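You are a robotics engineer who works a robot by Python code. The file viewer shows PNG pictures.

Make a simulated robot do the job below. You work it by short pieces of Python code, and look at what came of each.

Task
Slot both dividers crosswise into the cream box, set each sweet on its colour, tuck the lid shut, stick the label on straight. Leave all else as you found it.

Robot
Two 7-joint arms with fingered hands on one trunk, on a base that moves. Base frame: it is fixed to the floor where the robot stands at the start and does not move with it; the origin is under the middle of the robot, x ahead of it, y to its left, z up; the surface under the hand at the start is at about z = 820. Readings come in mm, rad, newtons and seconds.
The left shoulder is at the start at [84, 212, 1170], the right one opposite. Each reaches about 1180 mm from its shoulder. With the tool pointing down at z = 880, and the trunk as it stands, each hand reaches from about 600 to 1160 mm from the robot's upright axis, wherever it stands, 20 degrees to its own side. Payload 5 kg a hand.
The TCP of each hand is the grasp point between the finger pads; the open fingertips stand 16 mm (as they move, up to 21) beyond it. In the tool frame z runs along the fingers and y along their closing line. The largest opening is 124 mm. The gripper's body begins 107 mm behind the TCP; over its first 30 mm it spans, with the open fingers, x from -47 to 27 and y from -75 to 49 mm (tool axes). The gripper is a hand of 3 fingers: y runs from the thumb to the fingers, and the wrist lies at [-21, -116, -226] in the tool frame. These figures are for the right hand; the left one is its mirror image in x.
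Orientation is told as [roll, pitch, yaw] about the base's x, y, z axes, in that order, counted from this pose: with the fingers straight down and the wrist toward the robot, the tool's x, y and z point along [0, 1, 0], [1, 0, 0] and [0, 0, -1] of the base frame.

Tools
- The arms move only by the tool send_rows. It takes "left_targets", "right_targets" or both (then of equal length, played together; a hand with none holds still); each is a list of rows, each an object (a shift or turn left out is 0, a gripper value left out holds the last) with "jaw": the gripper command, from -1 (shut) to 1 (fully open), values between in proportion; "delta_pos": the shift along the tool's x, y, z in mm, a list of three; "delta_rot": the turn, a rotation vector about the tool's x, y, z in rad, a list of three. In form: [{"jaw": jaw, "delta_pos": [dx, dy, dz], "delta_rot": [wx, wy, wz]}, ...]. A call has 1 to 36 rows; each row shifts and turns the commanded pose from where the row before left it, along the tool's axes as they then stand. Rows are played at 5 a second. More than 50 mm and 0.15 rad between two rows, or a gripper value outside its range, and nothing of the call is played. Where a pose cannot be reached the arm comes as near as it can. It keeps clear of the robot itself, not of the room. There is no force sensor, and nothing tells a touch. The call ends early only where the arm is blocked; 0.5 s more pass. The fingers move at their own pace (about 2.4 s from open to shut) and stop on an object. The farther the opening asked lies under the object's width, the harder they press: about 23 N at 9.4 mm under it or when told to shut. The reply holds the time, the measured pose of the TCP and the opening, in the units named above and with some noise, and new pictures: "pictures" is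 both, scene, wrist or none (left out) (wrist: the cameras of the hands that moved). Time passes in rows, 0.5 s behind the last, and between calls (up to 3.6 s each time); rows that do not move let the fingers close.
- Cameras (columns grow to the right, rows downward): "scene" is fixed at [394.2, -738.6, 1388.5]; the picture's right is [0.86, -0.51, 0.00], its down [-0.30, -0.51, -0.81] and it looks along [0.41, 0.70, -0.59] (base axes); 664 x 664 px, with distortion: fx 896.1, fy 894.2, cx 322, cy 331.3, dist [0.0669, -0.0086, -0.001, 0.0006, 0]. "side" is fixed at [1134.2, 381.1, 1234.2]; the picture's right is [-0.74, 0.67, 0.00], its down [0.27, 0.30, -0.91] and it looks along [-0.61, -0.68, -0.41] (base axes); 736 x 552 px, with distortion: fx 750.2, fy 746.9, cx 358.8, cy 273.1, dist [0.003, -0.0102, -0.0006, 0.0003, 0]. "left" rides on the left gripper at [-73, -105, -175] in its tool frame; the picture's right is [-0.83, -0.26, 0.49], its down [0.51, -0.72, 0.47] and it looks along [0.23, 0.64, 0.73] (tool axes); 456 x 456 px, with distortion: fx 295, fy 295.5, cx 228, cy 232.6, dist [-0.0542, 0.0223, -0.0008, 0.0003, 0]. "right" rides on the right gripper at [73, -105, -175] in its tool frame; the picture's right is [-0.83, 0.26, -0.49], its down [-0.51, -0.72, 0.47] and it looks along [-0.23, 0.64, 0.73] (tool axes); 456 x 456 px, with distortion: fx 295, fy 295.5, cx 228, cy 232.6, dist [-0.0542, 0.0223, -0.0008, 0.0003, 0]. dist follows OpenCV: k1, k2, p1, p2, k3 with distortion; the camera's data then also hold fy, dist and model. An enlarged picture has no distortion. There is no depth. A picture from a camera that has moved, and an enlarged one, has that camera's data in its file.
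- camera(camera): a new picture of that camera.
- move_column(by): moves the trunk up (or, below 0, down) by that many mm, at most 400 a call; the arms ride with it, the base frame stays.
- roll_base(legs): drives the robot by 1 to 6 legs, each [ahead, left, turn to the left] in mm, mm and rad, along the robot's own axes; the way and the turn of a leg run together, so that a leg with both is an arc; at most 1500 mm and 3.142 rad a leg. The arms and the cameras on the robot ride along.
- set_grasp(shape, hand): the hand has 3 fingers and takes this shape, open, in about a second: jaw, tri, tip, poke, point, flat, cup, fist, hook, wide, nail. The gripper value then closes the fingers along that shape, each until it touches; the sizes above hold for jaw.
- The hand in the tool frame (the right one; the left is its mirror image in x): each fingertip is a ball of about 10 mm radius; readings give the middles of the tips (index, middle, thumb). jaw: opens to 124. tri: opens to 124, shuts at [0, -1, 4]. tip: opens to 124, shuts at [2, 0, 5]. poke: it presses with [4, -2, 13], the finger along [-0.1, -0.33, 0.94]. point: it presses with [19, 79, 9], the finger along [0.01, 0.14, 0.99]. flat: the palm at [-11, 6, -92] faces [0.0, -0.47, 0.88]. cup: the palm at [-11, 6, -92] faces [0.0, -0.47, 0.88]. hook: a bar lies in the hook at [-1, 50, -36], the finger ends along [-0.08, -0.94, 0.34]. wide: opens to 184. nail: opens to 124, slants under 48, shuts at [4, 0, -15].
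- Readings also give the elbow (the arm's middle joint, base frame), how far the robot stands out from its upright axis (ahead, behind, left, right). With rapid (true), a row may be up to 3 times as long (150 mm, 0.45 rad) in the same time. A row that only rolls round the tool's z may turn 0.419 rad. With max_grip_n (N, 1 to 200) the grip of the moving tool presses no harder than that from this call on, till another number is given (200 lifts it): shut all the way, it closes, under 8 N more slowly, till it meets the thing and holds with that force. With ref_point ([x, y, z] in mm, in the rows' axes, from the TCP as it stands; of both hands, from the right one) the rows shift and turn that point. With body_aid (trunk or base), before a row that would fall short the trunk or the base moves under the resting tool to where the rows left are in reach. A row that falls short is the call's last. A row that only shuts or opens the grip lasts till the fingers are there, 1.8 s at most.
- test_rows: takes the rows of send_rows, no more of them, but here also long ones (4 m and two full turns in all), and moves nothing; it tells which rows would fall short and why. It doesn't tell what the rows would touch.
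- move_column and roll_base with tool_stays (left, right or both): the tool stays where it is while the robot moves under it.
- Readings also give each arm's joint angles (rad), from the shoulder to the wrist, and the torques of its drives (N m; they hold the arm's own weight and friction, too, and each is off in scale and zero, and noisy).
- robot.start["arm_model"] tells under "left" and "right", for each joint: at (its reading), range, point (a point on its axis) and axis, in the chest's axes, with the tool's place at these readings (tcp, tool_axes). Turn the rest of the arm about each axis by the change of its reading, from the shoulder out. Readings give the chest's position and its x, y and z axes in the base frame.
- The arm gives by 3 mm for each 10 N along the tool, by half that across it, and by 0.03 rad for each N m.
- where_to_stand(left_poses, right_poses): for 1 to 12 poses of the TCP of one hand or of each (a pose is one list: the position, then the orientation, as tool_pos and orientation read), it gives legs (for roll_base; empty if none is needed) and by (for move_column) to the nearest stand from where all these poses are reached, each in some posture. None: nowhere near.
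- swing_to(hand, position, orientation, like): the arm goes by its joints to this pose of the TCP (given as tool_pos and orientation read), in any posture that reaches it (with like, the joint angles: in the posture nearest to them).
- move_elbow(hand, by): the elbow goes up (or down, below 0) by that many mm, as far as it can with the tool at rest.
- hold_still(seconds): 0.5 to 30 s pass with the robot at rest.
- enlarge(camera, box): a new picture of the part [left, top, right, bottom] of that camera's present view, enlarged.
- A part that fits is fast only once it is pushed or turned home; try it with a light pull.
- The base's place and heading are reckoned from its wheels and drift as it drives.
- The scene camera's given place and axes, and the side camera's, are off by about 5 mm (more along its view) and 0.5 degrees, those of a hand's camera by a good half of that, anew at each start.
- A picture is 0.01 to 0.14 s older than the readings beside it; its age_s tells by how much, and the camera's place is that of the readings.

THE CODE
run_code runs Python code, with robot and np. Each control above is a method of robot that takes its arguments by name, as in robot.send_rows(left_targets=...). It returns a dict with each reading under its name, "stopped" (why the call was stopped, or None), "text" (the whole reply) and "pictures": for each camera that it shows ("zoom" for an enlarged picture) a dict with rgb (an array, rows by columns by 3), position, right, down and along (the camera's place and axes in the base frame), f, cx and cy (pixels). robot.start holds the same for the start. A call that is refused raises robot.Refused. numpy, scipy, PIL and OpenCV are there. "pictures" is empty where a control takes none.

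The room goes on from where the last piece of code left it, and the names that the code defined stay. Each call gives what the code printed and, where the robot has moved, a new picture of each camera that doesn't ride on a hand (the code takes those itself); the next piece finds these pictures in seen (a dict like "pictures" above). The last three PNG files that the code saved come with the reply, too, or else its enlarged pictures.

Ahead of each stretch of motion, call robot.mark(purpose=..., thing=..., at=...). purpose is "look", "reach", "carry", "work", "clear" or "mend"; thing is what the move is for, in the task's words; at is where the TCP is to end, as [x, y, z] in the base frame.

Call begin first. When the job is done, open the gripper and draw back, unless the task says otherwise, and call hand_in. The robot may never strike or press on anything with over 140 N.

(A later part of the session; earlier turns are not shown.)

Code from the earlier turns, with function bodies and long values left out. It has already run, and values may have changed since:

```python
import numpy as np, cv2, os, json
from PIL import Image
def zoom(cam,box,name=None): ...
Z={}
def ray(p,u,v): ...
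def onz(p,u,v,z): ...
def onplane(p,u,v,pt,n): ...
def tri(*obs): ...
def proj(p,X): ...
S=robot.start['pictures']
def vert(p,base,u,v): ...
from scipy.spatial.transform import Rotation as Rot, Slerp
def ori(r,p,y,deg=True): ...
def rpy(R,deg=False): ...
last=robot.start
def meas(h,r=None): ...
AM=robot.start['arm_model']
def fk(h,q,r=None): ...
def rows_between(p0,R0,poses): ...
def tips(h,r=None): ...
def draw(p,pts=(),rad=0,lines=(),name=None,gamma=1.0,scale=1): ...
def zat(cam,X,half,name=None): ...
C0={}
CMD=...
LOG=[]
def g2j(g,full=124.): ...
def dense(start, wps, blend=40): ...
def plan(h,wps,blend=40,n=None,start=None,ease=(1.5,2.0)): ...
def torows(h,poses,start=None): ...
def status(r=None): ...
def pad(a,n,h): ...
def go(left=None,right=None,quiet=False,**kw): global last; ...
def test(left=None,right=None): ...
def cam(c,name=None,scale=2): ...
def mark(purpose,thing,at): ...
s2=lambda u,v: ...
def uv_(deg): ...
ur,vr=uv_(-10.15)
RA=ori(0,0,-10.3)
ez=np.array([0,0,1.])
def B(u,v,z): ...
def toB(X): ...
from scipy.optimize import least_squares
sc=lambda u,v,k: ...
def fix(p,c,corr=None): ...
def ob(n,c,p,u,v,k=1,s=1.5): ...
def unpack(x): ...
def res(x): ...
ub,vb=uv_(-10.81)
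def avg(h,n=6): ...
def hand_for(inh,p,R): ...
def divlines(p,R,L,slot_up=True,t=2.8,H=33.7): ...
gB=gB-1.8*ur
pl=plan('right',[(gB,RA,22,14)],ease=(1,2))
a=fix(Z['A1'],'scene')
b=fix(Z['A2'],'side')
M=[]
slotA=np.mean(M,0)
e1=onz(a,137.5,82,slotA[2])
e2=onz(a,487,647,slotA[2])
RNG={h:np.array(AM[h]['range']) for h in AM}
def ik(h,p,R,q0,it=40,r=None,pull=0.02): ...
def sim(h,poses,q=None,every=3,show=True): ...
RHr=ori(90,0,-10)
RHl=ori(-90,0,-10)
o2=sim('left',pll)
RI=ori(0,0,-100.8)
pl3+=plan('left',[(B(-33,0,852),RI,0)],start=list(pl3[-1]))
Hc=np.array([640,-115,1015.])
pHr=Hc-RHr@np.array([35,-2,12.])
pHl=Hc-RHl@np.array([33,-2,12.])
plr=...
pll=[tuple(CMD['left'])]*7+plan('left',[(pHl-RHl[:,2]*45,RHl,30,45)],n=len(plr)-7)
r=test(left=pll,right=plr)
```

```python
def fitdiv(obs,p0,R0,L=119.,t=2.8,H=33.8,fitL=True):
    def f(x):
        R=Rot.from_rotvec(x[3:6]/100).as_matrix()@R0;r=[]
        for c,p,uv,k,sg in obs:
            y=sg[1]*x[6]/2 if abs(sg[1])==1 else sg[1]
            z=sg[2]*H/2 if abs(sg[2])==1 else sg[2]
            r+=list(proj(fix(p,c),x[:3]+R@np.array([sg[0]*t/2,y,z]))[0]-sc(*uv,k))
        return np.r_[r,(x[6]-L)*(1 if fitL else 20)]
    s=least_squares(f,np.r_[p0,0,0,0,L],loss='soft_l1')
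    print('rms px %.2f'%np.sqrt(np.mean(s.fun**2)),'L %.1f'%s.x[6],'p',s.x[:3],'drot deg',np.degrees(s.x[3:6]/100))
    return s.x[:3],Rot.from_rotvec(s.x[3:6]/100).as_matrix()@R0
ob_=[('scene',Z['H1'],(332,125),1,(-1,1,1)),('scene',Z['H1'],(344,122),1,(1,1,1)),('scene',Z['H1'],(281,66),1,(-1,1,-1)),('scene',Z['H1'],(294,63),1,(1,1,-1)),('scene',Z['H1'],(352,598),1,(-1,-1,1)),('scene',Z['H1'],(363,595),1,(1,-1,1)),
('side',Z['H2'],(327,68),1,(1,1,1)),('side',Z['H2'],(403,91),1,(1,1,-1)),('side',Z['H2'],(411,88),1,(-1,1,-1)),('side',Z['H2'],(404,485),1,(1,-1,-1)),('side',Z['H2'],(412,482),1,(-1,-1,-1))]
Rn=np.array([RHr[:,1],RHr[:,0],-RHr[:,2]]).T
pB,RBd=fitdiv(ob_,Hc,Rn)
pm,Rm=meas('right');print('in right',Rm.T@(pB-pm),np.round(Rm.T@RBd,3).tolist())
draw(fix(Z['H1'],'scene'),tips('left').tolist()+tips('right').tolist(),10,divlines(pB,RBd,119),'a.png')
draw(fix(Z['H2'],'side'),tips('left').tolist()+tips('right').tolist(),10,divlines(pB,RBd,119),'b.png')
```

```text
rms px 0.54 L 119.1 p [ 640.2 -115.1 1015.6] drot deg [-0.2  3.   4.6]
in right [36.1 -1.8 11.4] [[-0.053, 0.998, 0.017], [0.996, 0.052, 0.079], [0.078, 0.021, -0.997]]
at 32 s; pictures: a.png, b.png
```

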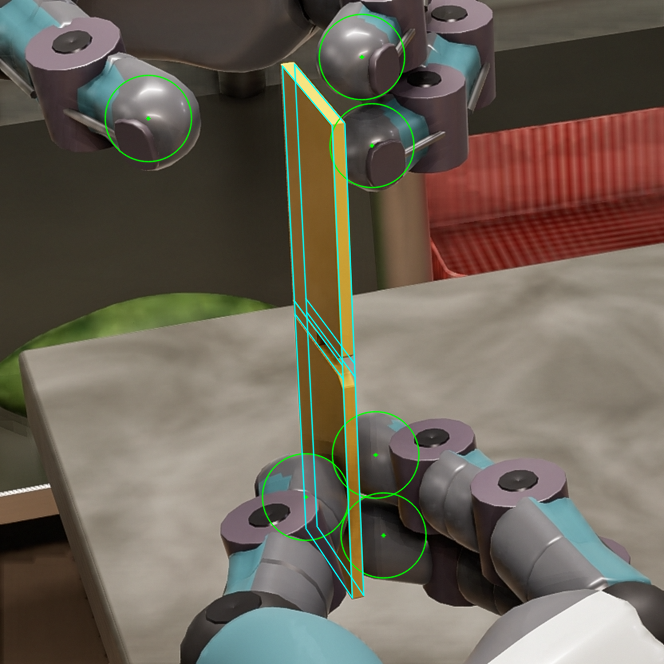

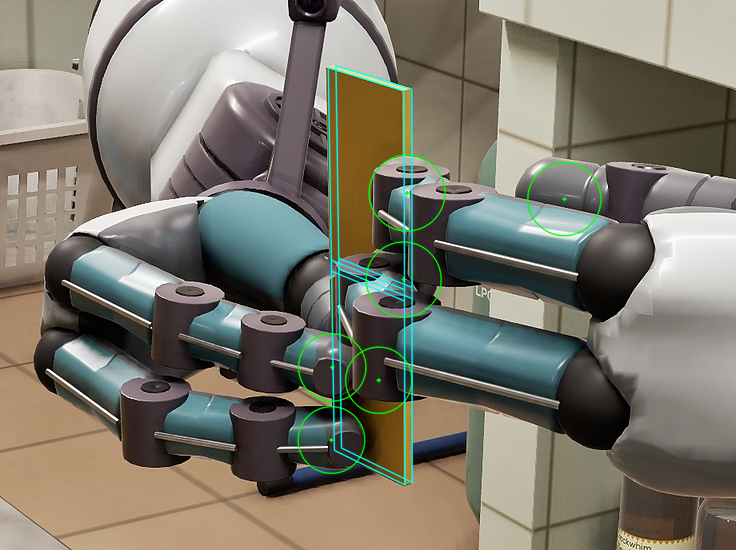

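```python
def orth(M): U,_,Vt=np.linalg.svd(M);return U@Vt
Rin=orth(np.array([[0.026,1,0.044],[-1,0.026,0],[0,-0.044,1]]).T)
inL=(np.array([33,-3.3,11.5]),Rin)
ph,Rh=hand_for(inL,pB,RBd);print(ph,rpy(Rh,True))
pm,Rm=meas('left');ep=pm-CMD['left'][0]
pc=ph-.6*ep
pl=plan('left',[(pc-Rh[:,2]*22,Rh,26,16),(pc,None,20,14)],blend=8)
mark('reach','short divider',pc)
go(left=pl+[(pc,Rh,0.)]*3)
Z['H3']=zat('scene',Hc,90,'a.png');Z['H4']=zat('side',Hc,110,'b.png')
```

```text
[ 644.9 -103.5 1048.4] [-90.5   1.5  -2.9]
left pos [ 643.9 -103.4 1048.7] rpy [-90.2   1.7  -2.8] err [-1.1  0.9  1. ] [0.3 0.2 0.1] gap 0.4 elbow [260.8, 303.7, 730.3] 
   q [0.866, 0.216, -0.347, 2.197, 0.925, -0.878, 1.269] tau [24.26, -0.87, 3.68, 10.95, 0.18, 2.35, -0.26] 
   tips [[-8.7, 8.2, 4.5], [14.9, 8.6, 3.8], [0.1, -9.3, 2.9]]
right pos [ 640.3 -126.1  979. ] rpy [90.2  0.  -9.9] err [ 0.4  1.1 -1. ] [ 0.2 -0.   0.1] gap 0.2 elbow [189.2, -650.9, 1011.4] 
   q [1.014, 1.22, -0.853, 2.229, 2.129, 0.169, 0.548] tau [14.59, 23.07, 15.56, 9.4, -0.17, 1.02, -0.1] 
   tips [[8.0, 5.8, 3.3], [-14.7, 6.1, 4.0], [0.7, -11.5, 2.9]]
t 34.7 chest [67.2, 0.0, 1180.8] base [1.4, 3.6, -0.002] stopped None
at 35 s; pictures: scene, side, a.png, b.png
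```

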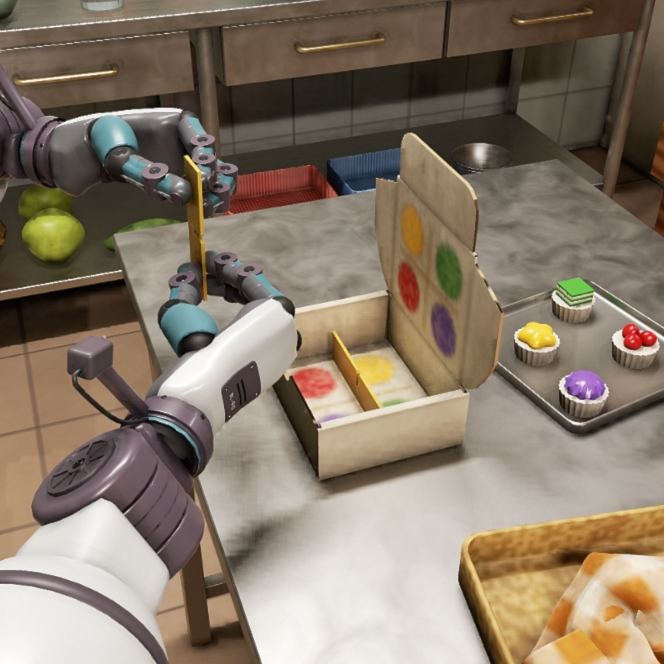

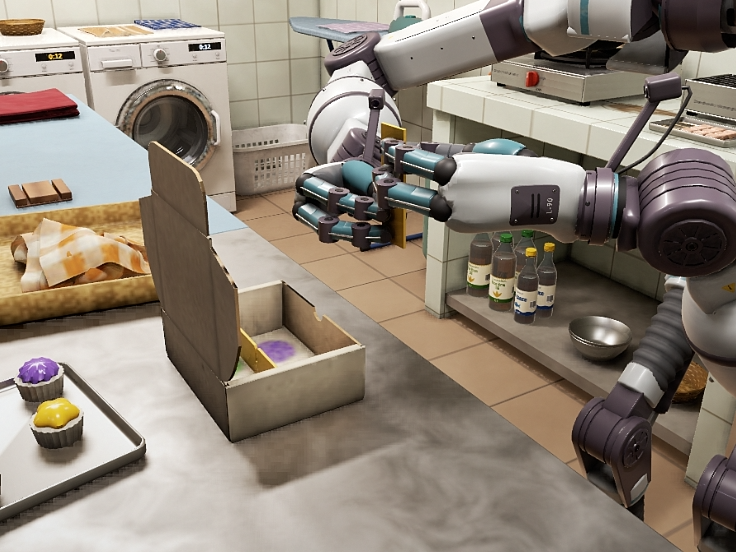

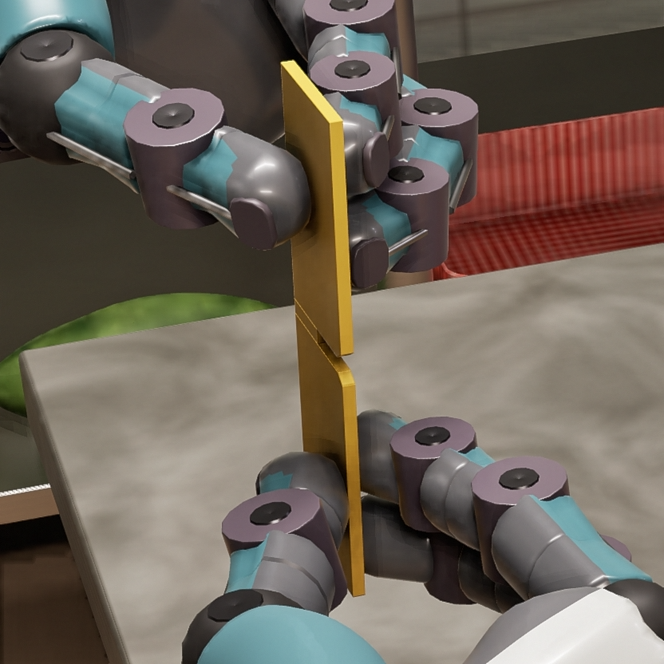

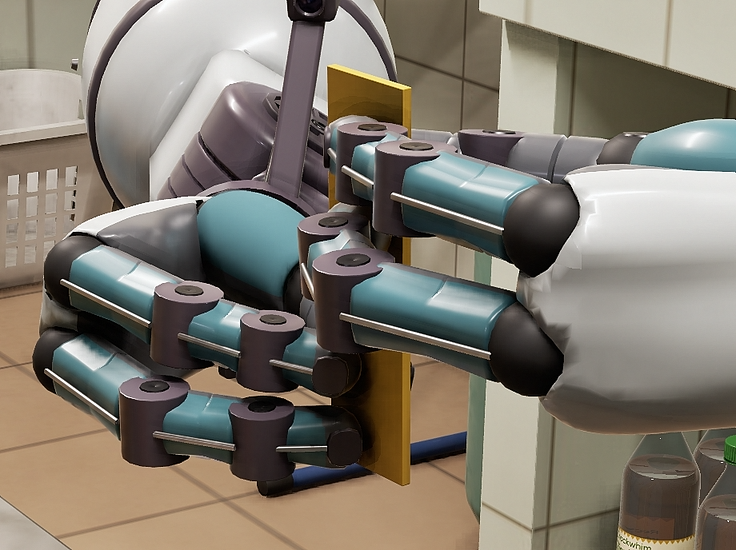

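```python
Z['t1']=zoom('scene',[500,265,610,375],'a.png')
Z['t2']=zoom('scene',[550,315,664,429],'b.png')
Z['t3']=zoom('side',[0,345,150,457],'c.png')
```

```text
at 35 s; pictures: a.png, b.png, c.png
```

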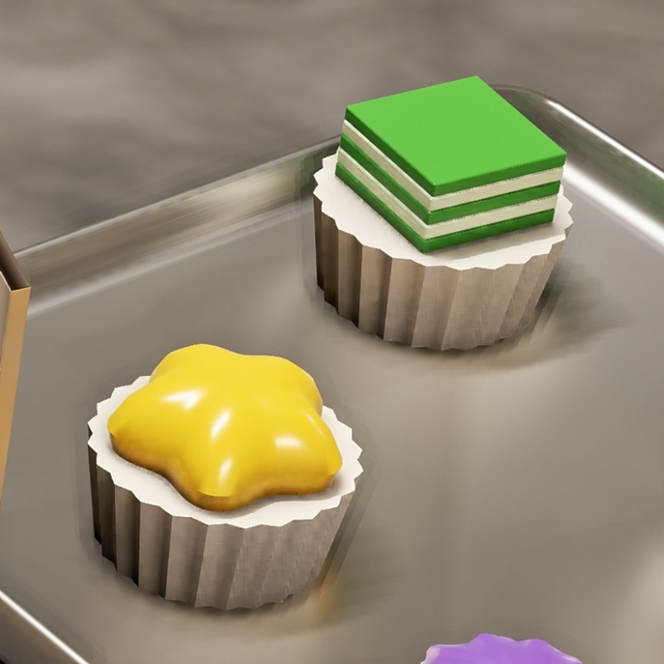

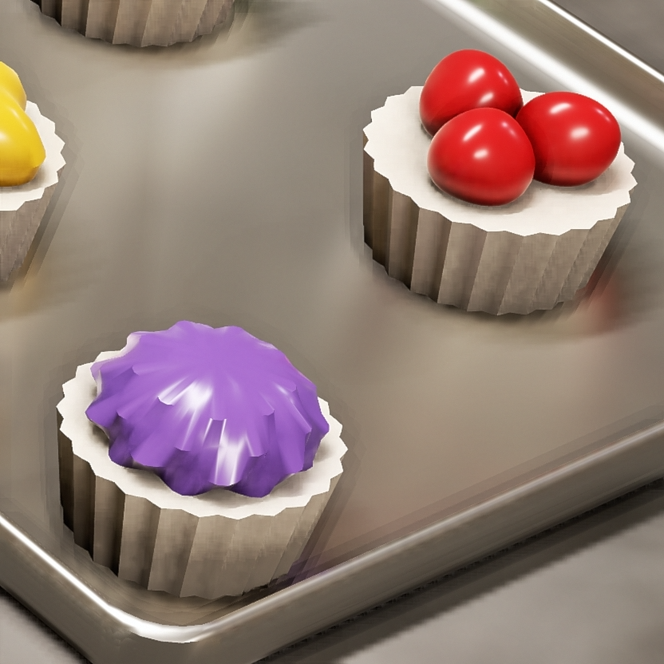

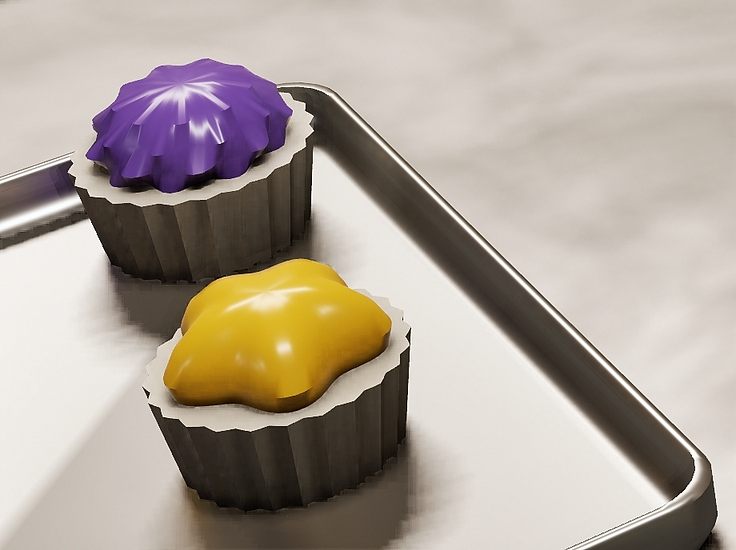

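```python
t1=fix(Z['t1'],'scene');t2=fix(Z['t2'],'scene');t3=fix(Z['t3'],'side')
rims={'yellow':[(t1,[(87,424),(88,444),(96,466),(111,486),(140,503),(172,517),(210,525),(249,527),(285,524),(316,515),(339,502),(355,488),(362,470),(361,450),(352,429),(97,405),(116,388)]),(t3,[(143,388),(147,404),(160,416),(181,425),(215,431),(252,431),(289,426),(322,414),(355,399),(381,382),(400,363),(410,343),(411,325),(404,310),(388,298),(147,368),(157,349)])],
'purple':[(t2,[(57,405),(59,429),(72,455),(92,477),(123,494),(160,509),(198,517),(238,518),(273,515),(304,504),(328,489),(342,471),(347,448),(342,426),(329,403),(63,385),(77,366)]),(t3,[(67,173),(74,186),(88,196),(114,202),(141,206),(174,205),(207,199),(241,189),(271,176),(292,160),(306,146),(314,130),(313,116),(305,104),(290,94),(72,158)])],
'green':[(t1,[(313,174),(313,192),(321,212),(337,231),(363,247),(392,259),(426,266),(461,269),(494,268),(524,263),(548,253),(565,240),(573,222),(572,204),(323,158)])],
'red':[(t2,[(363,128),(363,150),(373,171),(391,191),(418,208),(450,221),(487,231),(523,234),(558,234),(588,229),(612,217),(630,202),(637,183),(634,162),(623,142),(372,110),(388,96),(414,86)])]}
def fitc(obs,z=None):
    def f(x):
        zz=x[3] if z is None else z
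        return np.concatenate([[np.linalg.norm(onz(p,u,v,zz)[:2]-x[:2])-x[2] for u,v in pts] for p,pts in obs])
    c=np.mean([onz(obs[0][0],u,v,845)[:2] for u,v in obs[0][1]],0)
    s=least_squares(f,np.r_[c,23,845]);return s.x,np.std(s.fun)
SW={}
for k in('yellow','purple'):
    x,e=fitc(rims[k]);print(k,x,e,toB([x[0],x[1],x[3]]));SW[k]=np.array([x[0],x[1],x[3]])
zr=(SW['yellow'][2]+SW['purple'][2])/2
for k in('green','red'):
    x,e=fitc(rims[k],zr);print(k,x,e,toB([x[0],x[1],zr]));SW[k]=np.array([x[0],x[1],zr])
for zf in (821,822,823,824): print(zf,[np.linalg.norm(onz(t3,u,v,zf)[:2]-SW['yellow'][:2]).round(1) for u,v in[(186,485),(216,506),(272,510),(330,497),(384,468),(405,437)]],[np.linalg.norm(onz(t1,u,v,zf)[:2]-SW['yellow'][:2]).round(1) for u,v in[(96,540),(135,585),(203,606),(268,603),(313,580)]])
print('purple top',vert(t3,SW['purple'],188,82),'yellow top',vert(t3,SW['yellow'],272,293),'green top',vert(t1,SW['green'],455,131),'red top',vert(t2,SW['red'],510,100))
gt=vert(t1,SW['green'],455,131)[2];print([toB(onz(t1,u,v,gt)) for u,v in[(346,108),(477,76),(567,153),(436,188)]])
print('tray',tri((fix(Z['tray'],'scene'),345,605),(t3,318,88)),toB(onz(t3,700,470,832)),toB(onz(t1,515,88,832)))
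b=fix(Z['b1'],'scene');a5=fix(Z['a5'],'right')
print('discs',[toB(onz(a5,*sc(u,v,2),823)) for u,v in[(350,503),(598,622)]],[toB(onz(b,*sc(u,v,1.5),823)) for u,v in[(268,466),(520,408),(418,410),(622,405)]])
```

```text
yellow [ 958.2 -212.6   22.9  843.5] 0.2687458126422334 [198.5   3.4 843.5]
purple [ 942.2 -295.3   23.   843.6] 0.26251716507859013 [198.3 -80.8 843.6]
green [1042.9 -175.7   23.   845. ] 0.25997170861640534 [274.7  55.5 843.6]
red [1039.5 -267.2   23.   845. ] 0.2586624738547555 [288.6 -35.  843.6]
821 [np.float64(19.1), np.float64(17.2), np.float64(15.6), np.float64(15.5), np.float64(17.3), np.float64(18.8)] [np.float64(18.4), np.float64(16.5), np.float64(15.4), np.float64(16.4), np.float64(18.7)]
822 [np.float64(19.1), np.float64(18.0), np.float64(16.9), np.float64(16.9), np.float64(18.1), np.float64(19.0)] [np.float64(18.5), np.float64(17.5), np.float64(16.8), np.float64(17.3), np.float64(18.9)]
823 [np.float64(19.3), np.float64(18.9), np.float64(18.3), np.float64(18.3), np.float64(19.1), np.float64(19.3)] [np.float64(18.8), np.float64(18.6), np.float64(18.1), np.float64(18.3), np.float64(19.3)]
824 [np.float64(19.5), np.float64(19.8), np.float64(19.7), np.float64(19.7), np.float64(20.1), np.float64(19.6)] [np.float64(19.1), np.float64(19.7), np.float64(19.4), np.float64(19.4), np.float64(19.7)]
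purple top [ 940.9 -294.9  857.5] yellow top [ 957.3 -212.3  856.7] green top [1042.9 -175.8  858. ] red top [1039.3 -267.   855.5]
[array([260.6,  68.7, 858. ]), array([288.7,  69.8, 858. ]), array([289.5,  42.4, 858. ]), array([261.5,  40.8, 858. ])]
tray (array([ 909.4, -320.9,  832.5]), [1.5, 1.5]) [139.3  60.3 832. ] [319.8  97.3 832. ]
discs [array([-32.4,  40.5, 823. ]), array([-32.4, -36.7, 823. ])] [array([-31.5,  39.7, 823. ]), array([ 31. ,  39.6, 823. ]), array([  8.3,  47.1, 823. ]), array([ 53.9,  32.4, 823. ])]
at 35 s; pictures: none, as the robot has not moved
```

```python
def intool(h,r,X): p,R=meas(h,r);return R.T@(np.array(X)-p)
def onx(h,r,pic,c,u,v,x):
    p,R=meas(h,r);return intool(h,r,onplane(fix(pic,c),u,v,p+R[:,0]*x,R[:,0]))
rH=LOG[-2];rH2=LOG[-1]
print('left gap33',rH['left_fingertips'])
print(' thumb IP',intool('left',rH,tri((fix(Z['H1'],'scene'),70,41),(fix(Z['H2'],'side'),648,167))[0]))
print(' mid DIP',intool('left',rH,tri((fix(Z['H1'],'scene'),425,78),(fix(Z['H2'],'side'),373,263))[0]))
print(' mid PIP',intool('left',rH,tri((fix(Z['H1'],'scene'),449,14),(fix(Z['H2'],'side'),396,302))[0]))
print('left gap0',rH2['left_fingertips'])
for n,a,b in [('idx DIP',(351,69),(371,127)),('idx PIP',(362,3),(417,146)),('mid DIP',(404,174),(331,221)),('mid PIP',(425,106),(353,259)),('th IP',(174,114),(488,133)),('th MCP',(45,45),(636,135))]:
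    X,e=tri((fix(Z['H3'],'scene'),*a),(fix(Z['H4'],'side'),*b));print(' ',n,intool('left',rH2,X),e)
print('right gap0')
for n,a,b in [('idx DIP',(430,438),(272,320)),('idx PIP',(517,480),(187,291))]:
    X,e=tri((fix(Z['H1'],'scene'),*a),(fix(Z['H2'],'side'),*b));print(' ',n,intool('right',rH,X),e)
print('MCP',onx('left',rH,Z['H2'],'side',618,268,-10),onx('left',rH,Z['H2'],'side',592,398,24))
print('gap124 left',[onx('left',robot.start,C0['sL'],'scene',u,v,x) for u,v,x in[(97,402,-11),(130,254,-13),(560,336,-20),(520,245,-20),(559,174,10)]])
Z['H5']=zoom('side',[280,60,736,340],'a.png');Z['H6']=zoom('scene',[0,0,400,664],'b.png')
```

```text
left gap33 [[-8.4, 24.7, 5.6], [14.9, 25.5, 4.8], [-0.2, -26.1, 2.4]]
 thumb IP [-12.4 -38.1 -18. ]
 mid DIP [ 5.  42.5 -5.5]
 mid PIP [  4.3  57.8 -37.2]
left gap0 [[-8.7, 8.2, 4.5], [14.9, 8.6, 3.8], [0.1, -9.3, 2.9]]
  idx DIP [-19.8  16.7  -9.8] [0.5, 0.5]
  idx PIP [-22.5  30.1 -40.3] [1.3, 1.3]
  mid DIP [ 5.8 26.3 -4.6] [0.7, 0.7]
  mid PIP [  5.2  44.5 -34.8] [1.0, 1.0]
  th IP [-13.  -22.2 -16.7] [1.6, 1.6]
  th MCP [-17.2 -39.2 -56.1] [1.2, 1.2]
right gap0
  idx DIP [ 19.8  15.5 -13.6] [0.6, 0.6]
  idx PIP [ 23.   27.4 -42.7] [0.8, 0.8]
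MCP [-10.   24.1 -79.4] [ 24.   25.2 -74.3]
gap124 left [array([-11. , -66.3, -21.3]), array([-13. , -52.3, -60.1]), array([-20. ,  63.4, -13.6]), array([-20. ,  53.5, -42.3]), array([ 10.,  80., -47.])]
at 35 s; pictures: a.png, b.png
```

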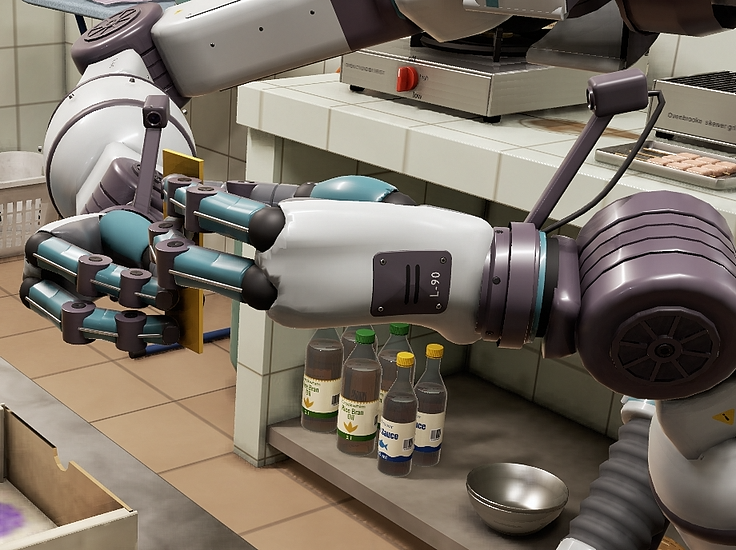

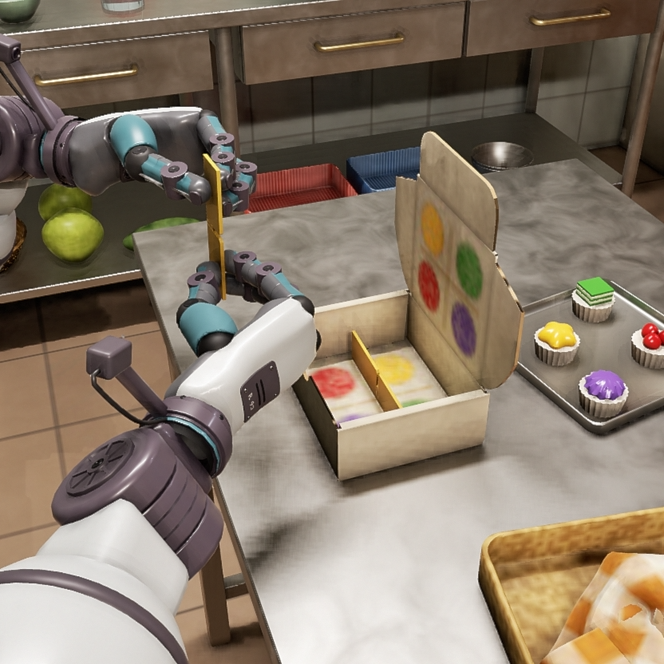

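```python
def hand_caps(h,g,shape='jaw'):
    I=lambda xs,ps:np.array([np.interp(g,xs,[p[k] for p in ps]) for k in range(3)])
    it=np.array([8.5,9+g/2,4.7]);idp=I([0,32,124],[(9,18,-11),(9,32,-12),(9,63.4,-13.6)]);ipp=I([0,32,124],[(11.5,31,-41),(11,40,-42),(10,53.5,-42.3)]);imc=np.array([12,20,-80.])
    mt=np.array([-15.5,9+g/2,4.5]);mdp=I([0,32,124],[(-16,27,-5),(-16,42.5,-5.5),(-16,79,-12)]);mpp=I([0,32,124],[(-16,45,-35),(-16,58,-37),(-18,76,-46)]);mmc=np.array([-22,27,-76.])
    tt=np.array([0,-10-g/2,3.]);tip_=I([0,32,124],[(1,-23,-17),(1,-38,-18),(0,-66.3,-21.3)]);tmc=I([0,32,124],[(3,-39,-56),(2,-47,-57),(0,-52,-60)]);tb=np.array([5,-40,-108.])
    C=[('itip',it,idp,10.3),('idip',idp,idp,12),('imid',idp,ipp,10),('ipip',ipp,ipp,13),('iprox',ipp,imc,12.5),
       ('ttip',tt,tip_,11),('tip',tip_,tip_,13),('tmid',tip_,tmc,11),('tmcp',tmc,tmc,15),('tprox',tmc+[0,0,-12],tb,20),
       ('palm1',np.array([9,16,-92.]),np.array([-8,-45,-142.]),19),('palm2',np.array([-22,20,-88.]),np.array([-26,-45,-142.]),19),
       ('flange',np.array([-21,-62,-154.]),np.array([-21,-85,-185.]),34),('wrist',np.array([-21,-116,-226.]),np.array([-21,-149,-270.]),58),
       ('cam',np.array([75,-110,-181.]),np.array([78,-119,-191.]),20),('stalk',np.array([75,-110,-181.]),np.array([5,-68,-160.]),8)]
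    if shape=='jaw': C+=[('mtip',mt,mdp,10.3),('mdip',mdp,mdp,12),('mmid',mdp,mpp,10),('mpip',mpp,mpp,13),('mprox',mpp,mmc,12.5)]
    m=np.array([-1,1,1]) if h=='left' else np.ones(3)
    return [(n,a*m,b*m,r) for n,a,b,r in C]
def spheres(h,p,R,g,shape='jaw',caps=None):
    out=[];nm=[]
    for n,a,b,r in (caps or hand_caps(h,g,shape)):
        k=max(1,int(np.ceil(np.linalg.norm(b-a)/(r*.6))))
        for s in (np.linspace(0,1,k+1) if np.linalg.norm(b-a)>0 else [0]):
            out.append(np.r_[p+R@(a+(b-a)*s),r]);nm.append(n)
    return np.array(out),nm
RBX=np.array([ub,vb,ez]).T
def obb(lo,hi): lo=np.array(lo,float);hi=np.array(hi,float);return (B(*((lo+hi)/2)),RBX,(hi-lo)/2)
def world(divB=True,lid=True):
    W={'floor':obb([-70,-89,815],[70,89,823]),'table':obb([-200,-900,780],[480,450,820]),'front':obb([-70.3,-89,820],[-67.5,89,880]),'back':obb([67.5,-89,820],[70.3,89,880]),'lwall':obb([-70,80,820],[70,89,880.5]),'rwall':obb([-70,-89,820],[70,-80,880.5]),
       'A':obb([.9,-71,823],[3.7,70,857])}
    if divB: W['B']=obb([-57,-1.9,823],[62,.9,857])
    if lid: W.update({'lid':obb([68,-77,880],[71.5,77,1015]),'flap':obb([68,-74,1015],[72,74,1065]),'wings':obb([68,-126,886],[71.5,126,1003])})
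    return W
def dist_obb(X,o):
    c,R,hf=o;d=np.abs((X[:,:3]-c)@R)-hf
    return np.linalg.norm(np.maximum(d,0),axis=1)+np.minimum(d.max(1),0)-X[:,3]
def clear(h,p,R,g,W,shape='jaw',caps=None,all_=False):
    X,nm=spheres(h,np.array(p),R,g,shape,caps);res=[]
    for k,o in W.items():
        d=dist_obb(X,o);i=d.argmin();res.append((round(float(d[i]),1),k,nm[i]))
    res.sort();return res if all_ else res[0]
def hh(L,Rr,sl='jaw',sr='jaw'):
    a,na=spheres('left',*L,sl);b,nb=spheres('right',*Rr,sr)
    d=np.linalg.norm(a[:,None,:3]-b[None,:,:3],axis=2)-a[:,3:4]-b[None,:,3];i,j=np.unravel_index(d.argmin(),d.shape);return round(float(d[i,j]),1),na[i],nb[j]
def drawsp(p,X,name):
    im=p['rgb'].copy()
    for x in X:
        dep=np.dot(x[:3]-p['position'],p['along'])
        if dep<20: continue
        uv=proj(p,x[:3])[0]
        if np.abs(uv).max()<4000: cv2.circle(im,tuple(int(v*16) for v in uv),int(16*x[3]*p['f']/dep),(0,255,0),1,cv2.LINE_AA,4)
    Image.fromarray(im).save(name)
XS=np.vstack([spheres(h,*meas(h),0)[0] for h in('left','right')])
drawsp(fix(Z['H5'],'side'),XS,'a.png');drawsp(fix(Z['H6'],'scene'),XS,'b.png')
pm,Rm=meas('left');inB=(Rm.T@(pB-pm),Rm.T@RBd);print(inB[0])
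uA,vA=uv_(-11.2)
RBt=np.array([-vA,-uA,-ez]).T;print(np.linalg.det(RBt))
phI,RhI=hand_for(inB,slotA+[0,0,17+36],RBt);print(toB(phI),rpy(RhI,True))
pr,Rr_=CMD['right'][0],CMD['right'][1]
plr=[(pr,Rr_,8.),(pr,Rr_,18.)]+plan('right',[(pr-Rr_[:,2]*40,None,34,22),(pr-Rr_[:,2]*105-55*ub,ori(75,0,-5),60,35)],start=[pr,Rr_,18.],blend=20)
pll=[tuple(CMD['left'])]*6+plan('left',[(B(-55,25,990),ori(-35,0,-60),0,40),(phI,RhI,0,30)],blend=60)
n=max(len(pll),len(plr));W=world(False)
for i,(l,r_) in enumerate(zip(pad(pll,n,'left'),pad(plr,n,'right'))):
    pd=l[0]+l[1]@inB[0];Rd=l[1]@inB[1];Dv=np.array([np.r_[pd+Rd@[0,y,z],2] for y in np.linspace(-60,60,9) for z in(-17,17)])
    Xr=spheres('right',*r_)[0]
    print(i,hh(l,r_),clear('left',*l,W),clear('right',*r_,W),'div-box %.0f div-right %.0f'%(min(dist_obb(Dv,o).min() for o in W.values()),(np.linalg.norm(Dv[:,None,:3]-Xr[None,:,:3],axis=2)-Xr[:,3]).min()))
test(left=pll,right=plr)
```

```text
[33.3 -2.2 11.7]
1.0
[-31.1  -1.2 921.6] [   0.3   -2.7 -102.5]
0 (25.6, 'mtip', 'itip') (138.1, 'lwall', 'mpip') (68.1, 'front', 'palm2') div-box 95 div-right 6
1 (26.2, 'mtip', 'itip') (138.1, 'lwall', 'mpip') (68.1, 'front', 'palm2') div-box 95 div-right 10
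2 (29.2, 'mtip', 'itip') (138.1, 'lwall', 'mpip') (68.0, 'front', 'palm2') div-box 95 div-right 10
3 (41.4, 'mtip', 'itip') (138.1, 'lwall', 'mpip') (67.8, 'rwall', 'palm2') div-box 95 div-right 18
4 (59.0, 'mtip', 'itip') (138.1, 'lwall', 'mpip') (73.3, 'front', 'mpip') div-box 95 div-right 34
5 (80.3, 'mtip', 'itip') (138.1, 'lwall', 'mpip') (80.6, 'rwall', 'mpip') div-box 95 div-right 54
6 (97.7, 'mtip', 'itip') (137.5, 'lwall', 'mpip') (89.8, 'rwall', 'mdip') div-box 91 div-right 74
7 (102.6, 'mtip', 'itip') (131.4, 'flap', 'mpip') (92.4, 'rwall', 'mdip') div-box 81 div-right 84
8 (100.1, 'ttip', 'itip') (120.1, 'flap', 'mpip') (92.4, 'rwall', 'mdip') div-box 69 div-right 85
9 (98.1, 'ttip', 'itip') (109.7, 'flap', 'mpip') (92.4, 'rwall', 'mdip') div-box 58 div-right 85
10 (96.9, 'ttip', 'itip') (99.9, 'flap', 'mpip') (92.4, 'rwall', 'mdip') div-box 49 div-right 83
11 (96.4, 'itip', 'itip') (90.8, 'flap', 'mpip') (92.4, 'rwall', 'mdip') div-box 41 div-right 80
12 (94.8, 'itip', 'itip') (82.6, 'flap', 'mpip') (92.4, 'rwall', 'mdip') div-box 37 div-right 76
13 (93.8, 'itip', 'itip') (70.4, 'flap', 'palm2') (92.4, 'rwall', 'mdip') div-box 36 div-right 74
14 (93.2, 'itip', 'itip') (59.3, 'flap', 'palm2') (92.4, 'rwall', 'mdip') div-box 35 div-right 73
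15 (93.2, 'itip', 'itip') (51.3, 'flap', 'palm2') (92.4, 'rwall', 'mdip') div-box 33 div-right 74
16 (93.7, 'itip', 'itip') (45.2, 'flap', 'palm2') (92.4, 'rwall', 'mdip') div-box 31 div-right 77
17 (94.7, 'itip', 'mdip') (41.7, 'flap', 'palm2') (92.4, 'rwall', 'mdip') div-box 31 div-right 82
18 (94.0, 'itip', 'mdip') (40.4, 'flap', 'palm2') (92.4, 'rwall', 'mdip') div-box 34 div-right 85
19 (93.9, 'itip', 'mdip') (41.4, 'flap', 'palm2') (92.4, 'rwall', 'mdip') div-box 29 div-right 89
20 (91.3, 'idip', 'mdip') (44.3, 'flap', 'palm2') (92.4, 'rwall', 'mdip') div-box 20 div-right 95
21 (87.5, 'ipip', 'mdip') (42.6, 'flap', 'flange') (92.4, 'rwall', 'mdip') div-box 13 div-right 98
22 (81.0, 'ipip', 'mdip') (41.7, 'flap', 'flange') (92.4, 'rwall', 'mdip') div-box 7 div-right 100
23 (77.0, 'ipip', 'mdip') (37.9, 'front', 'itip') (92.4, 'rwall', 'mdip') div-box 5 div-right 103
24 (75.9, 'ipip', 'mdip') (36.2, 'front', 'itip') (92.4, 'rwall', 'mdip') div-box 4 div-right 105
25 rows: every row is in reach
left fingertips at the last pose, as now bent (base frame): [[722.0, -179.0, 918.0], [744.0, -185.0, 919.0], [733.0, -164.0, 919.0]]
right fingertips at the last pose, as now bent (base frame): [[575.0, -215.0, 986.0], [574.0, -221.0, 963.0], [557.0, -217.0, 978.0]]
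at 35 s; pictures: scene, side, a.png, b.png
```

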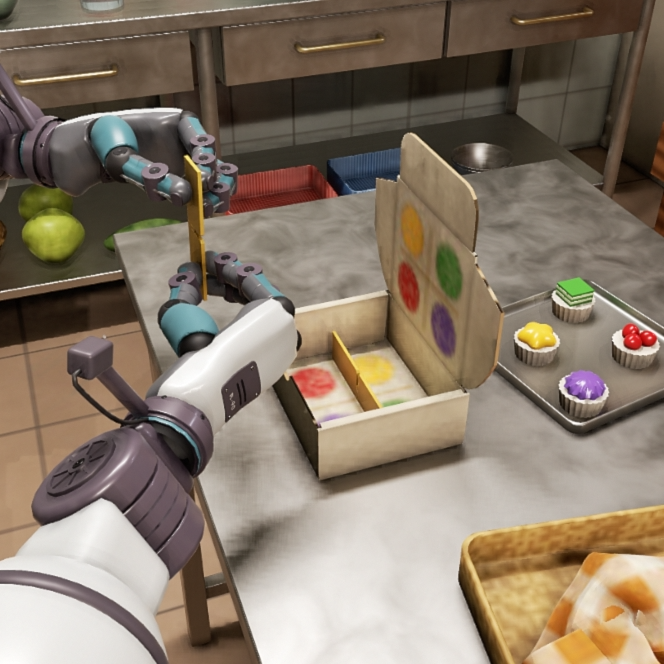

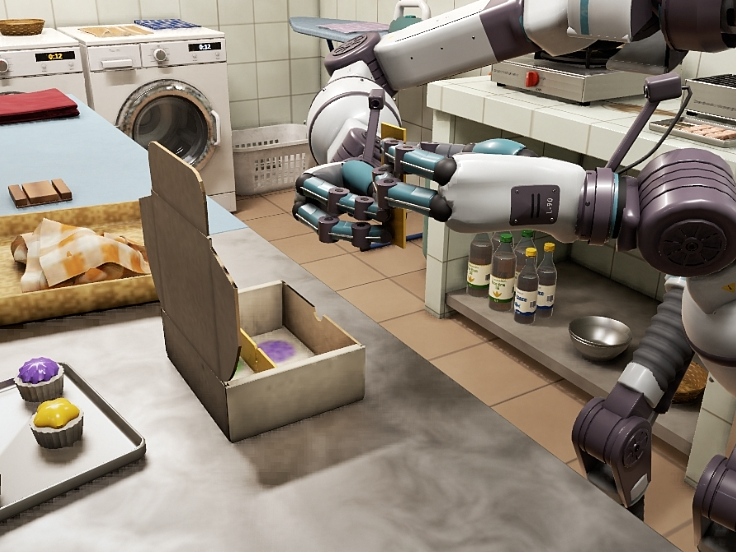

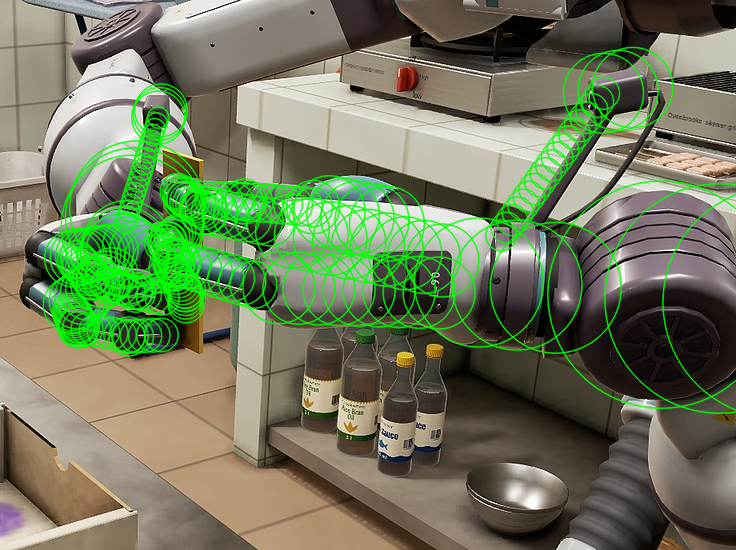

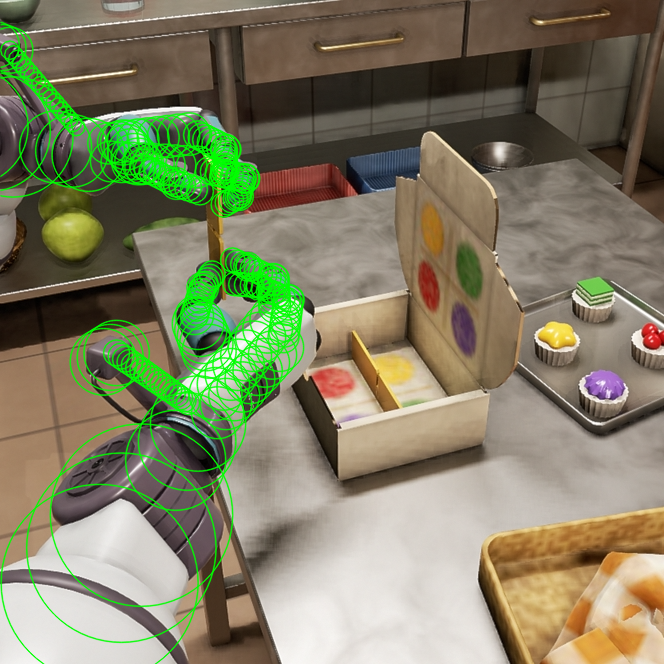

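```python
_hc=hand_caps
def hand_caps(h,g,shape='jaw'):
    m=np.array([-1,1,1]) if h=='left' else np.ones(3);out=[]
    for n,a,b,r in _hc(h,g,shape):
        if n=='mprox': b=np.array([-22,38,-82.])*m
        if n=='palm2': a=np.array([-21,29,-92.])*m;b=np.array([-24,-36,-146.])*m
        if n=='palm1': a=np.array([8,17,-94.])*m;b=np.array([-8,-40,-146.])*m
        if n=='tprox': a=a+np.array([0,-3,0]);b=np.array([3,-48,-108.])*m
        out.append((n,a,b,r))
    return out
pll=[tuple(CMD['left'])]*6+plan('left',[(B(-58,25,990),ori(-35,0,-60),0,40),(phI-1.5*ub,RhI,0,30)],blend=60)
mark('clear','short divider',plr[-1][0])
go(right=plr[:5],quiet=True)
mark('carry','short divider',phI)
go(left=pll[5:],right=plr[5:])
Z['i1']=zoom('scene',[275,270,435,430],'a.png');Z['i2']=zoom('side',[205,250,355,363],'b.png')
Z['i3']=zoom('left',[170,160,420,410]);draw(Z['i3'],name='c.png',scale=2)
```

```text
left pos [ 729.3 -172.6  922. ] rpy [   0.3   -2.7 -102.6] err [-1.1  1.2  0.4] [-0.   0.  -0.1] gap 0.0 elbow [517.4, 259.7, 969.0] 
   q [1.648, 0.159, -0.883, 1.429, 1.442, -1.52, -0.735] tau [42.88, -4.5, 12.06, 6.95, 1.06, 1.32, 0.05] 
   tips [[-9.2, 7.6, 4.9], [14.9, 8.6, 3.8], [-0.5, -9.3, 3.8]]
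right pos [ 567.1 -221.7  980.5] rpy [75.1  0.2 -5.2] err [-0.5 -1.4  0.5] [ 0.1  0.2 -0.2] gap 57.5 elbow [55.8, -666.0, 1019.8] 
   q [0.138, 1.237, 0.199, 2.306, 1.859, -0.307, 0.724] tau [8.32, 26.93, 15.48, 8.72, 0.57, 1.39, -0.11] 
   tips [[7.8, 39.8, 4.9], [-14.8, 40.2, 5.0], [-0.2, -41.3, 4.5]]
t 42.1 chest [67.2, -0.3, 1179.0] base [1.4, 3.6, -0.002] stopped None
at 42 s; pictures: scene, side, a.png, b.png, c.png
```

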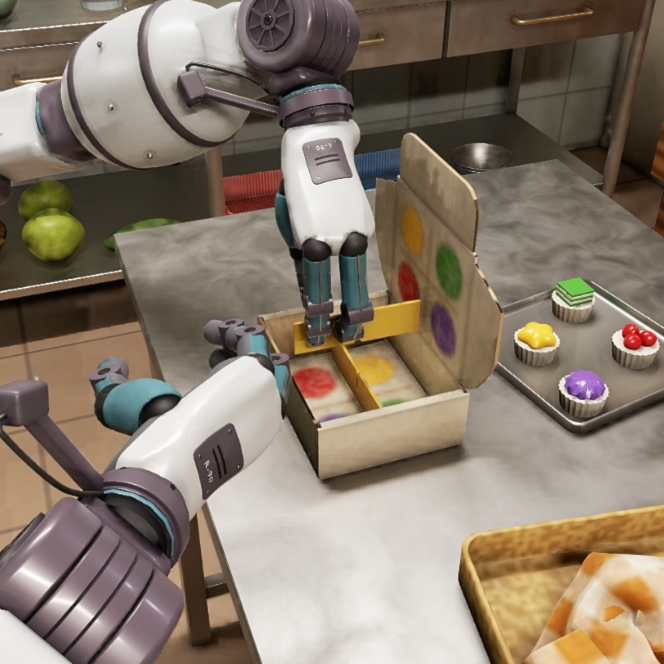

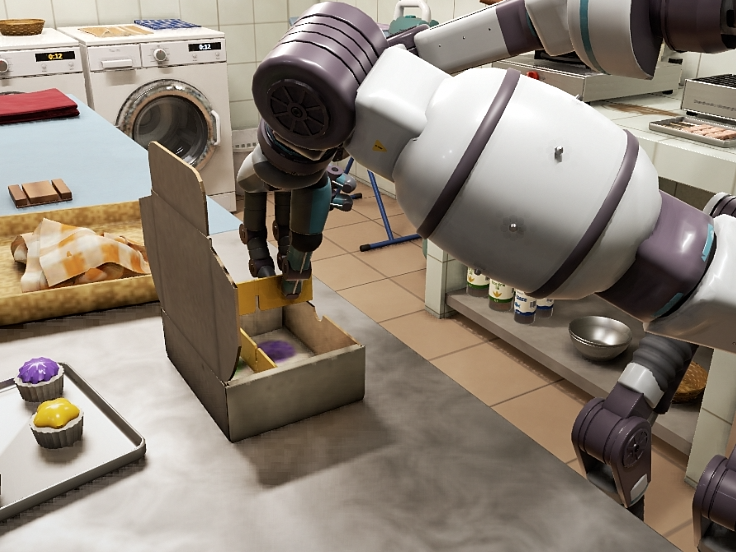

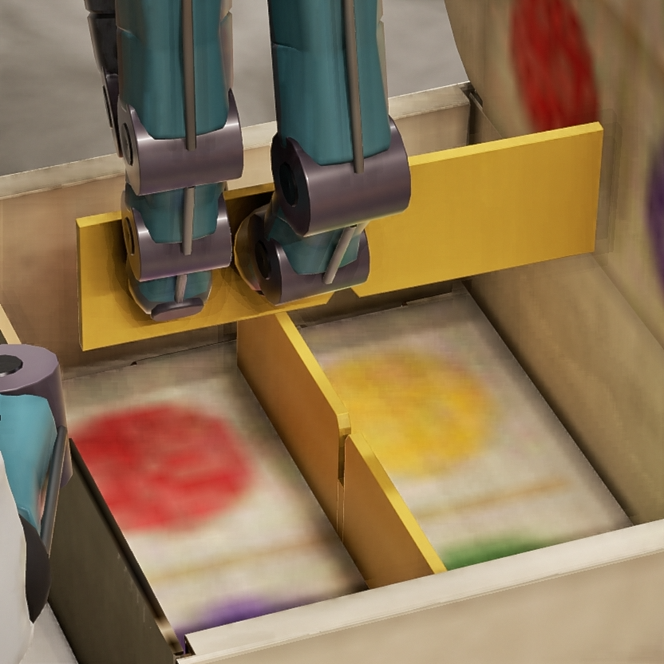

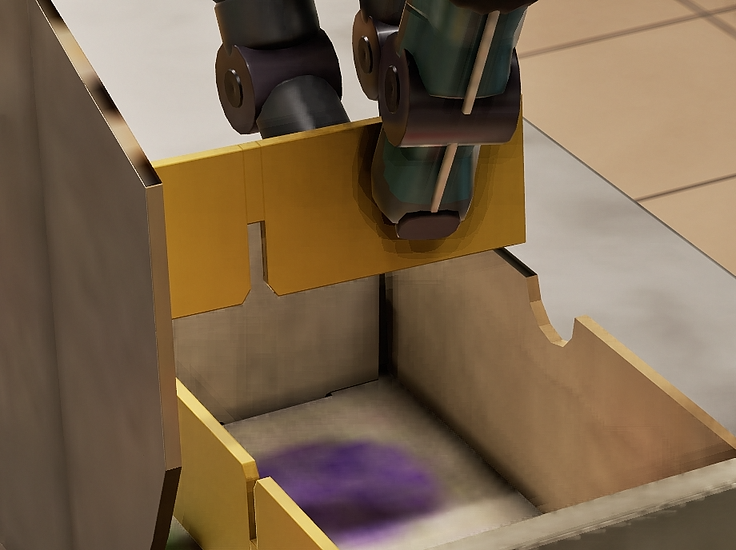

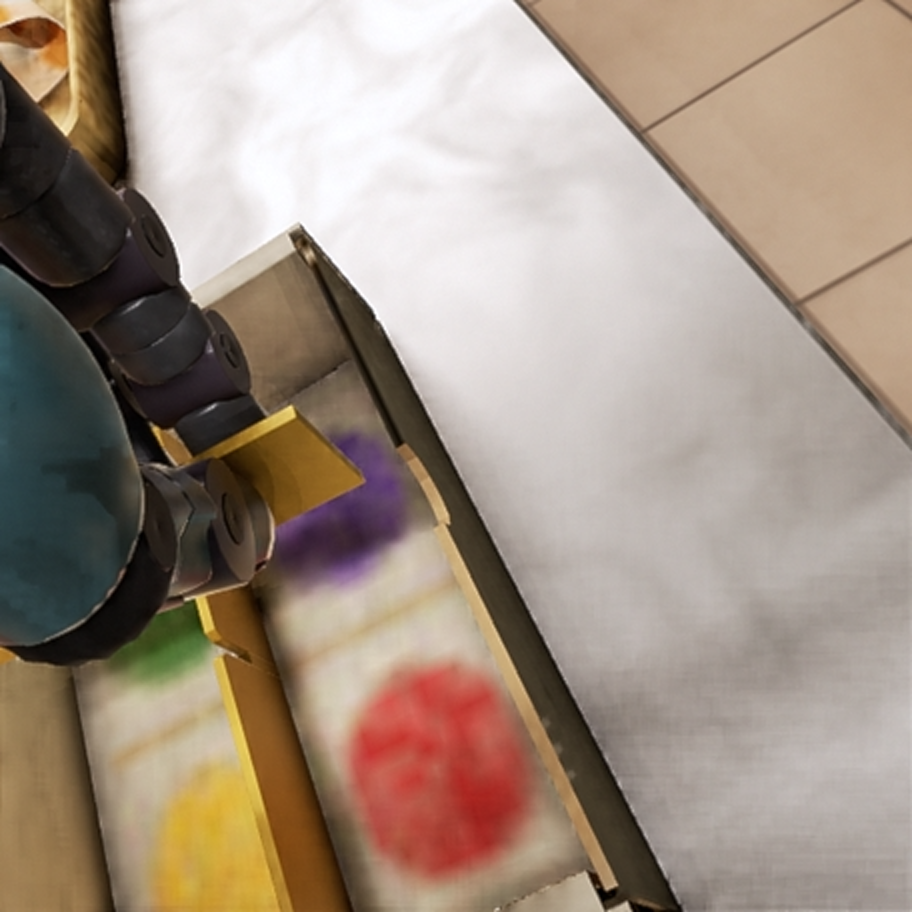

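```python
ob_=[('scene',Z['i1'],(79,227),1,(1,1,-1)),('scene',Z['i1'],(84,350),1,(1,1,1)),('scene',Z['i1'],(603,129),1,(1,-1,-1)),('scene',Z['i1'],(595,251),1,(1,-1,1)),('scene',Z['i1'],(76,220),1,(-1,1,-1)),('scene',Z['i1'],(599,122),1,(-1,-1,-1)),('scene',Z['i1'],(325,303),1,(1,4,1)),('scene',Z['i1'],(360,296),1,(1,-4,1)),
('side',Z['i2'],(525,242),1,(-1,1,1)),('side',Z['i2'],(242,304),1,(-1,-4,1)),('side',Z['i2'],(279,295),1,(-1,4,1)),('side',Z['i2'],(248,224),1,(-1,-1.9,0)),('side',Z['i2'],(265,220),1,(-1,1.9,0)),('side',Z['i2'],(244,150),1,(-1,-1.9,-1)),('side',Z['i2'],(261,146),1,(-1,1.9,-1))]
pB2,RB2=fitdiv(ob_,slotA+[0,0,53],RBt);print(toB(pB2))
pm,Rm=meas('left');inB=(Rm.T@(pB2-pm),Rm.T@RB2);print(inB[0])
dl=divlines(pB2,RB2,119)
draw(fix(Z['i1'],'scene'),lines=dl,name='a.png');draw(fix(Z['i2'],'side'),lines=dl,name='b.png');draw(Z['i3'],lines=dl+divlines(slotA-[0,0,17],Rot.from_euler('z',-11.3,degrees=True).as_matrix(),141),name='c.png',scale=2)
```

```text
rms px 0.71 L 119.7 p [ 760.7 -181.4  912.7] drot deg [ 1.2 -0.9 -2.6]
[ -1.4  -3.  912.7]
[32.5  1.3  9.5]
at 42 s; pictures: a.png, b.png, c.png
```

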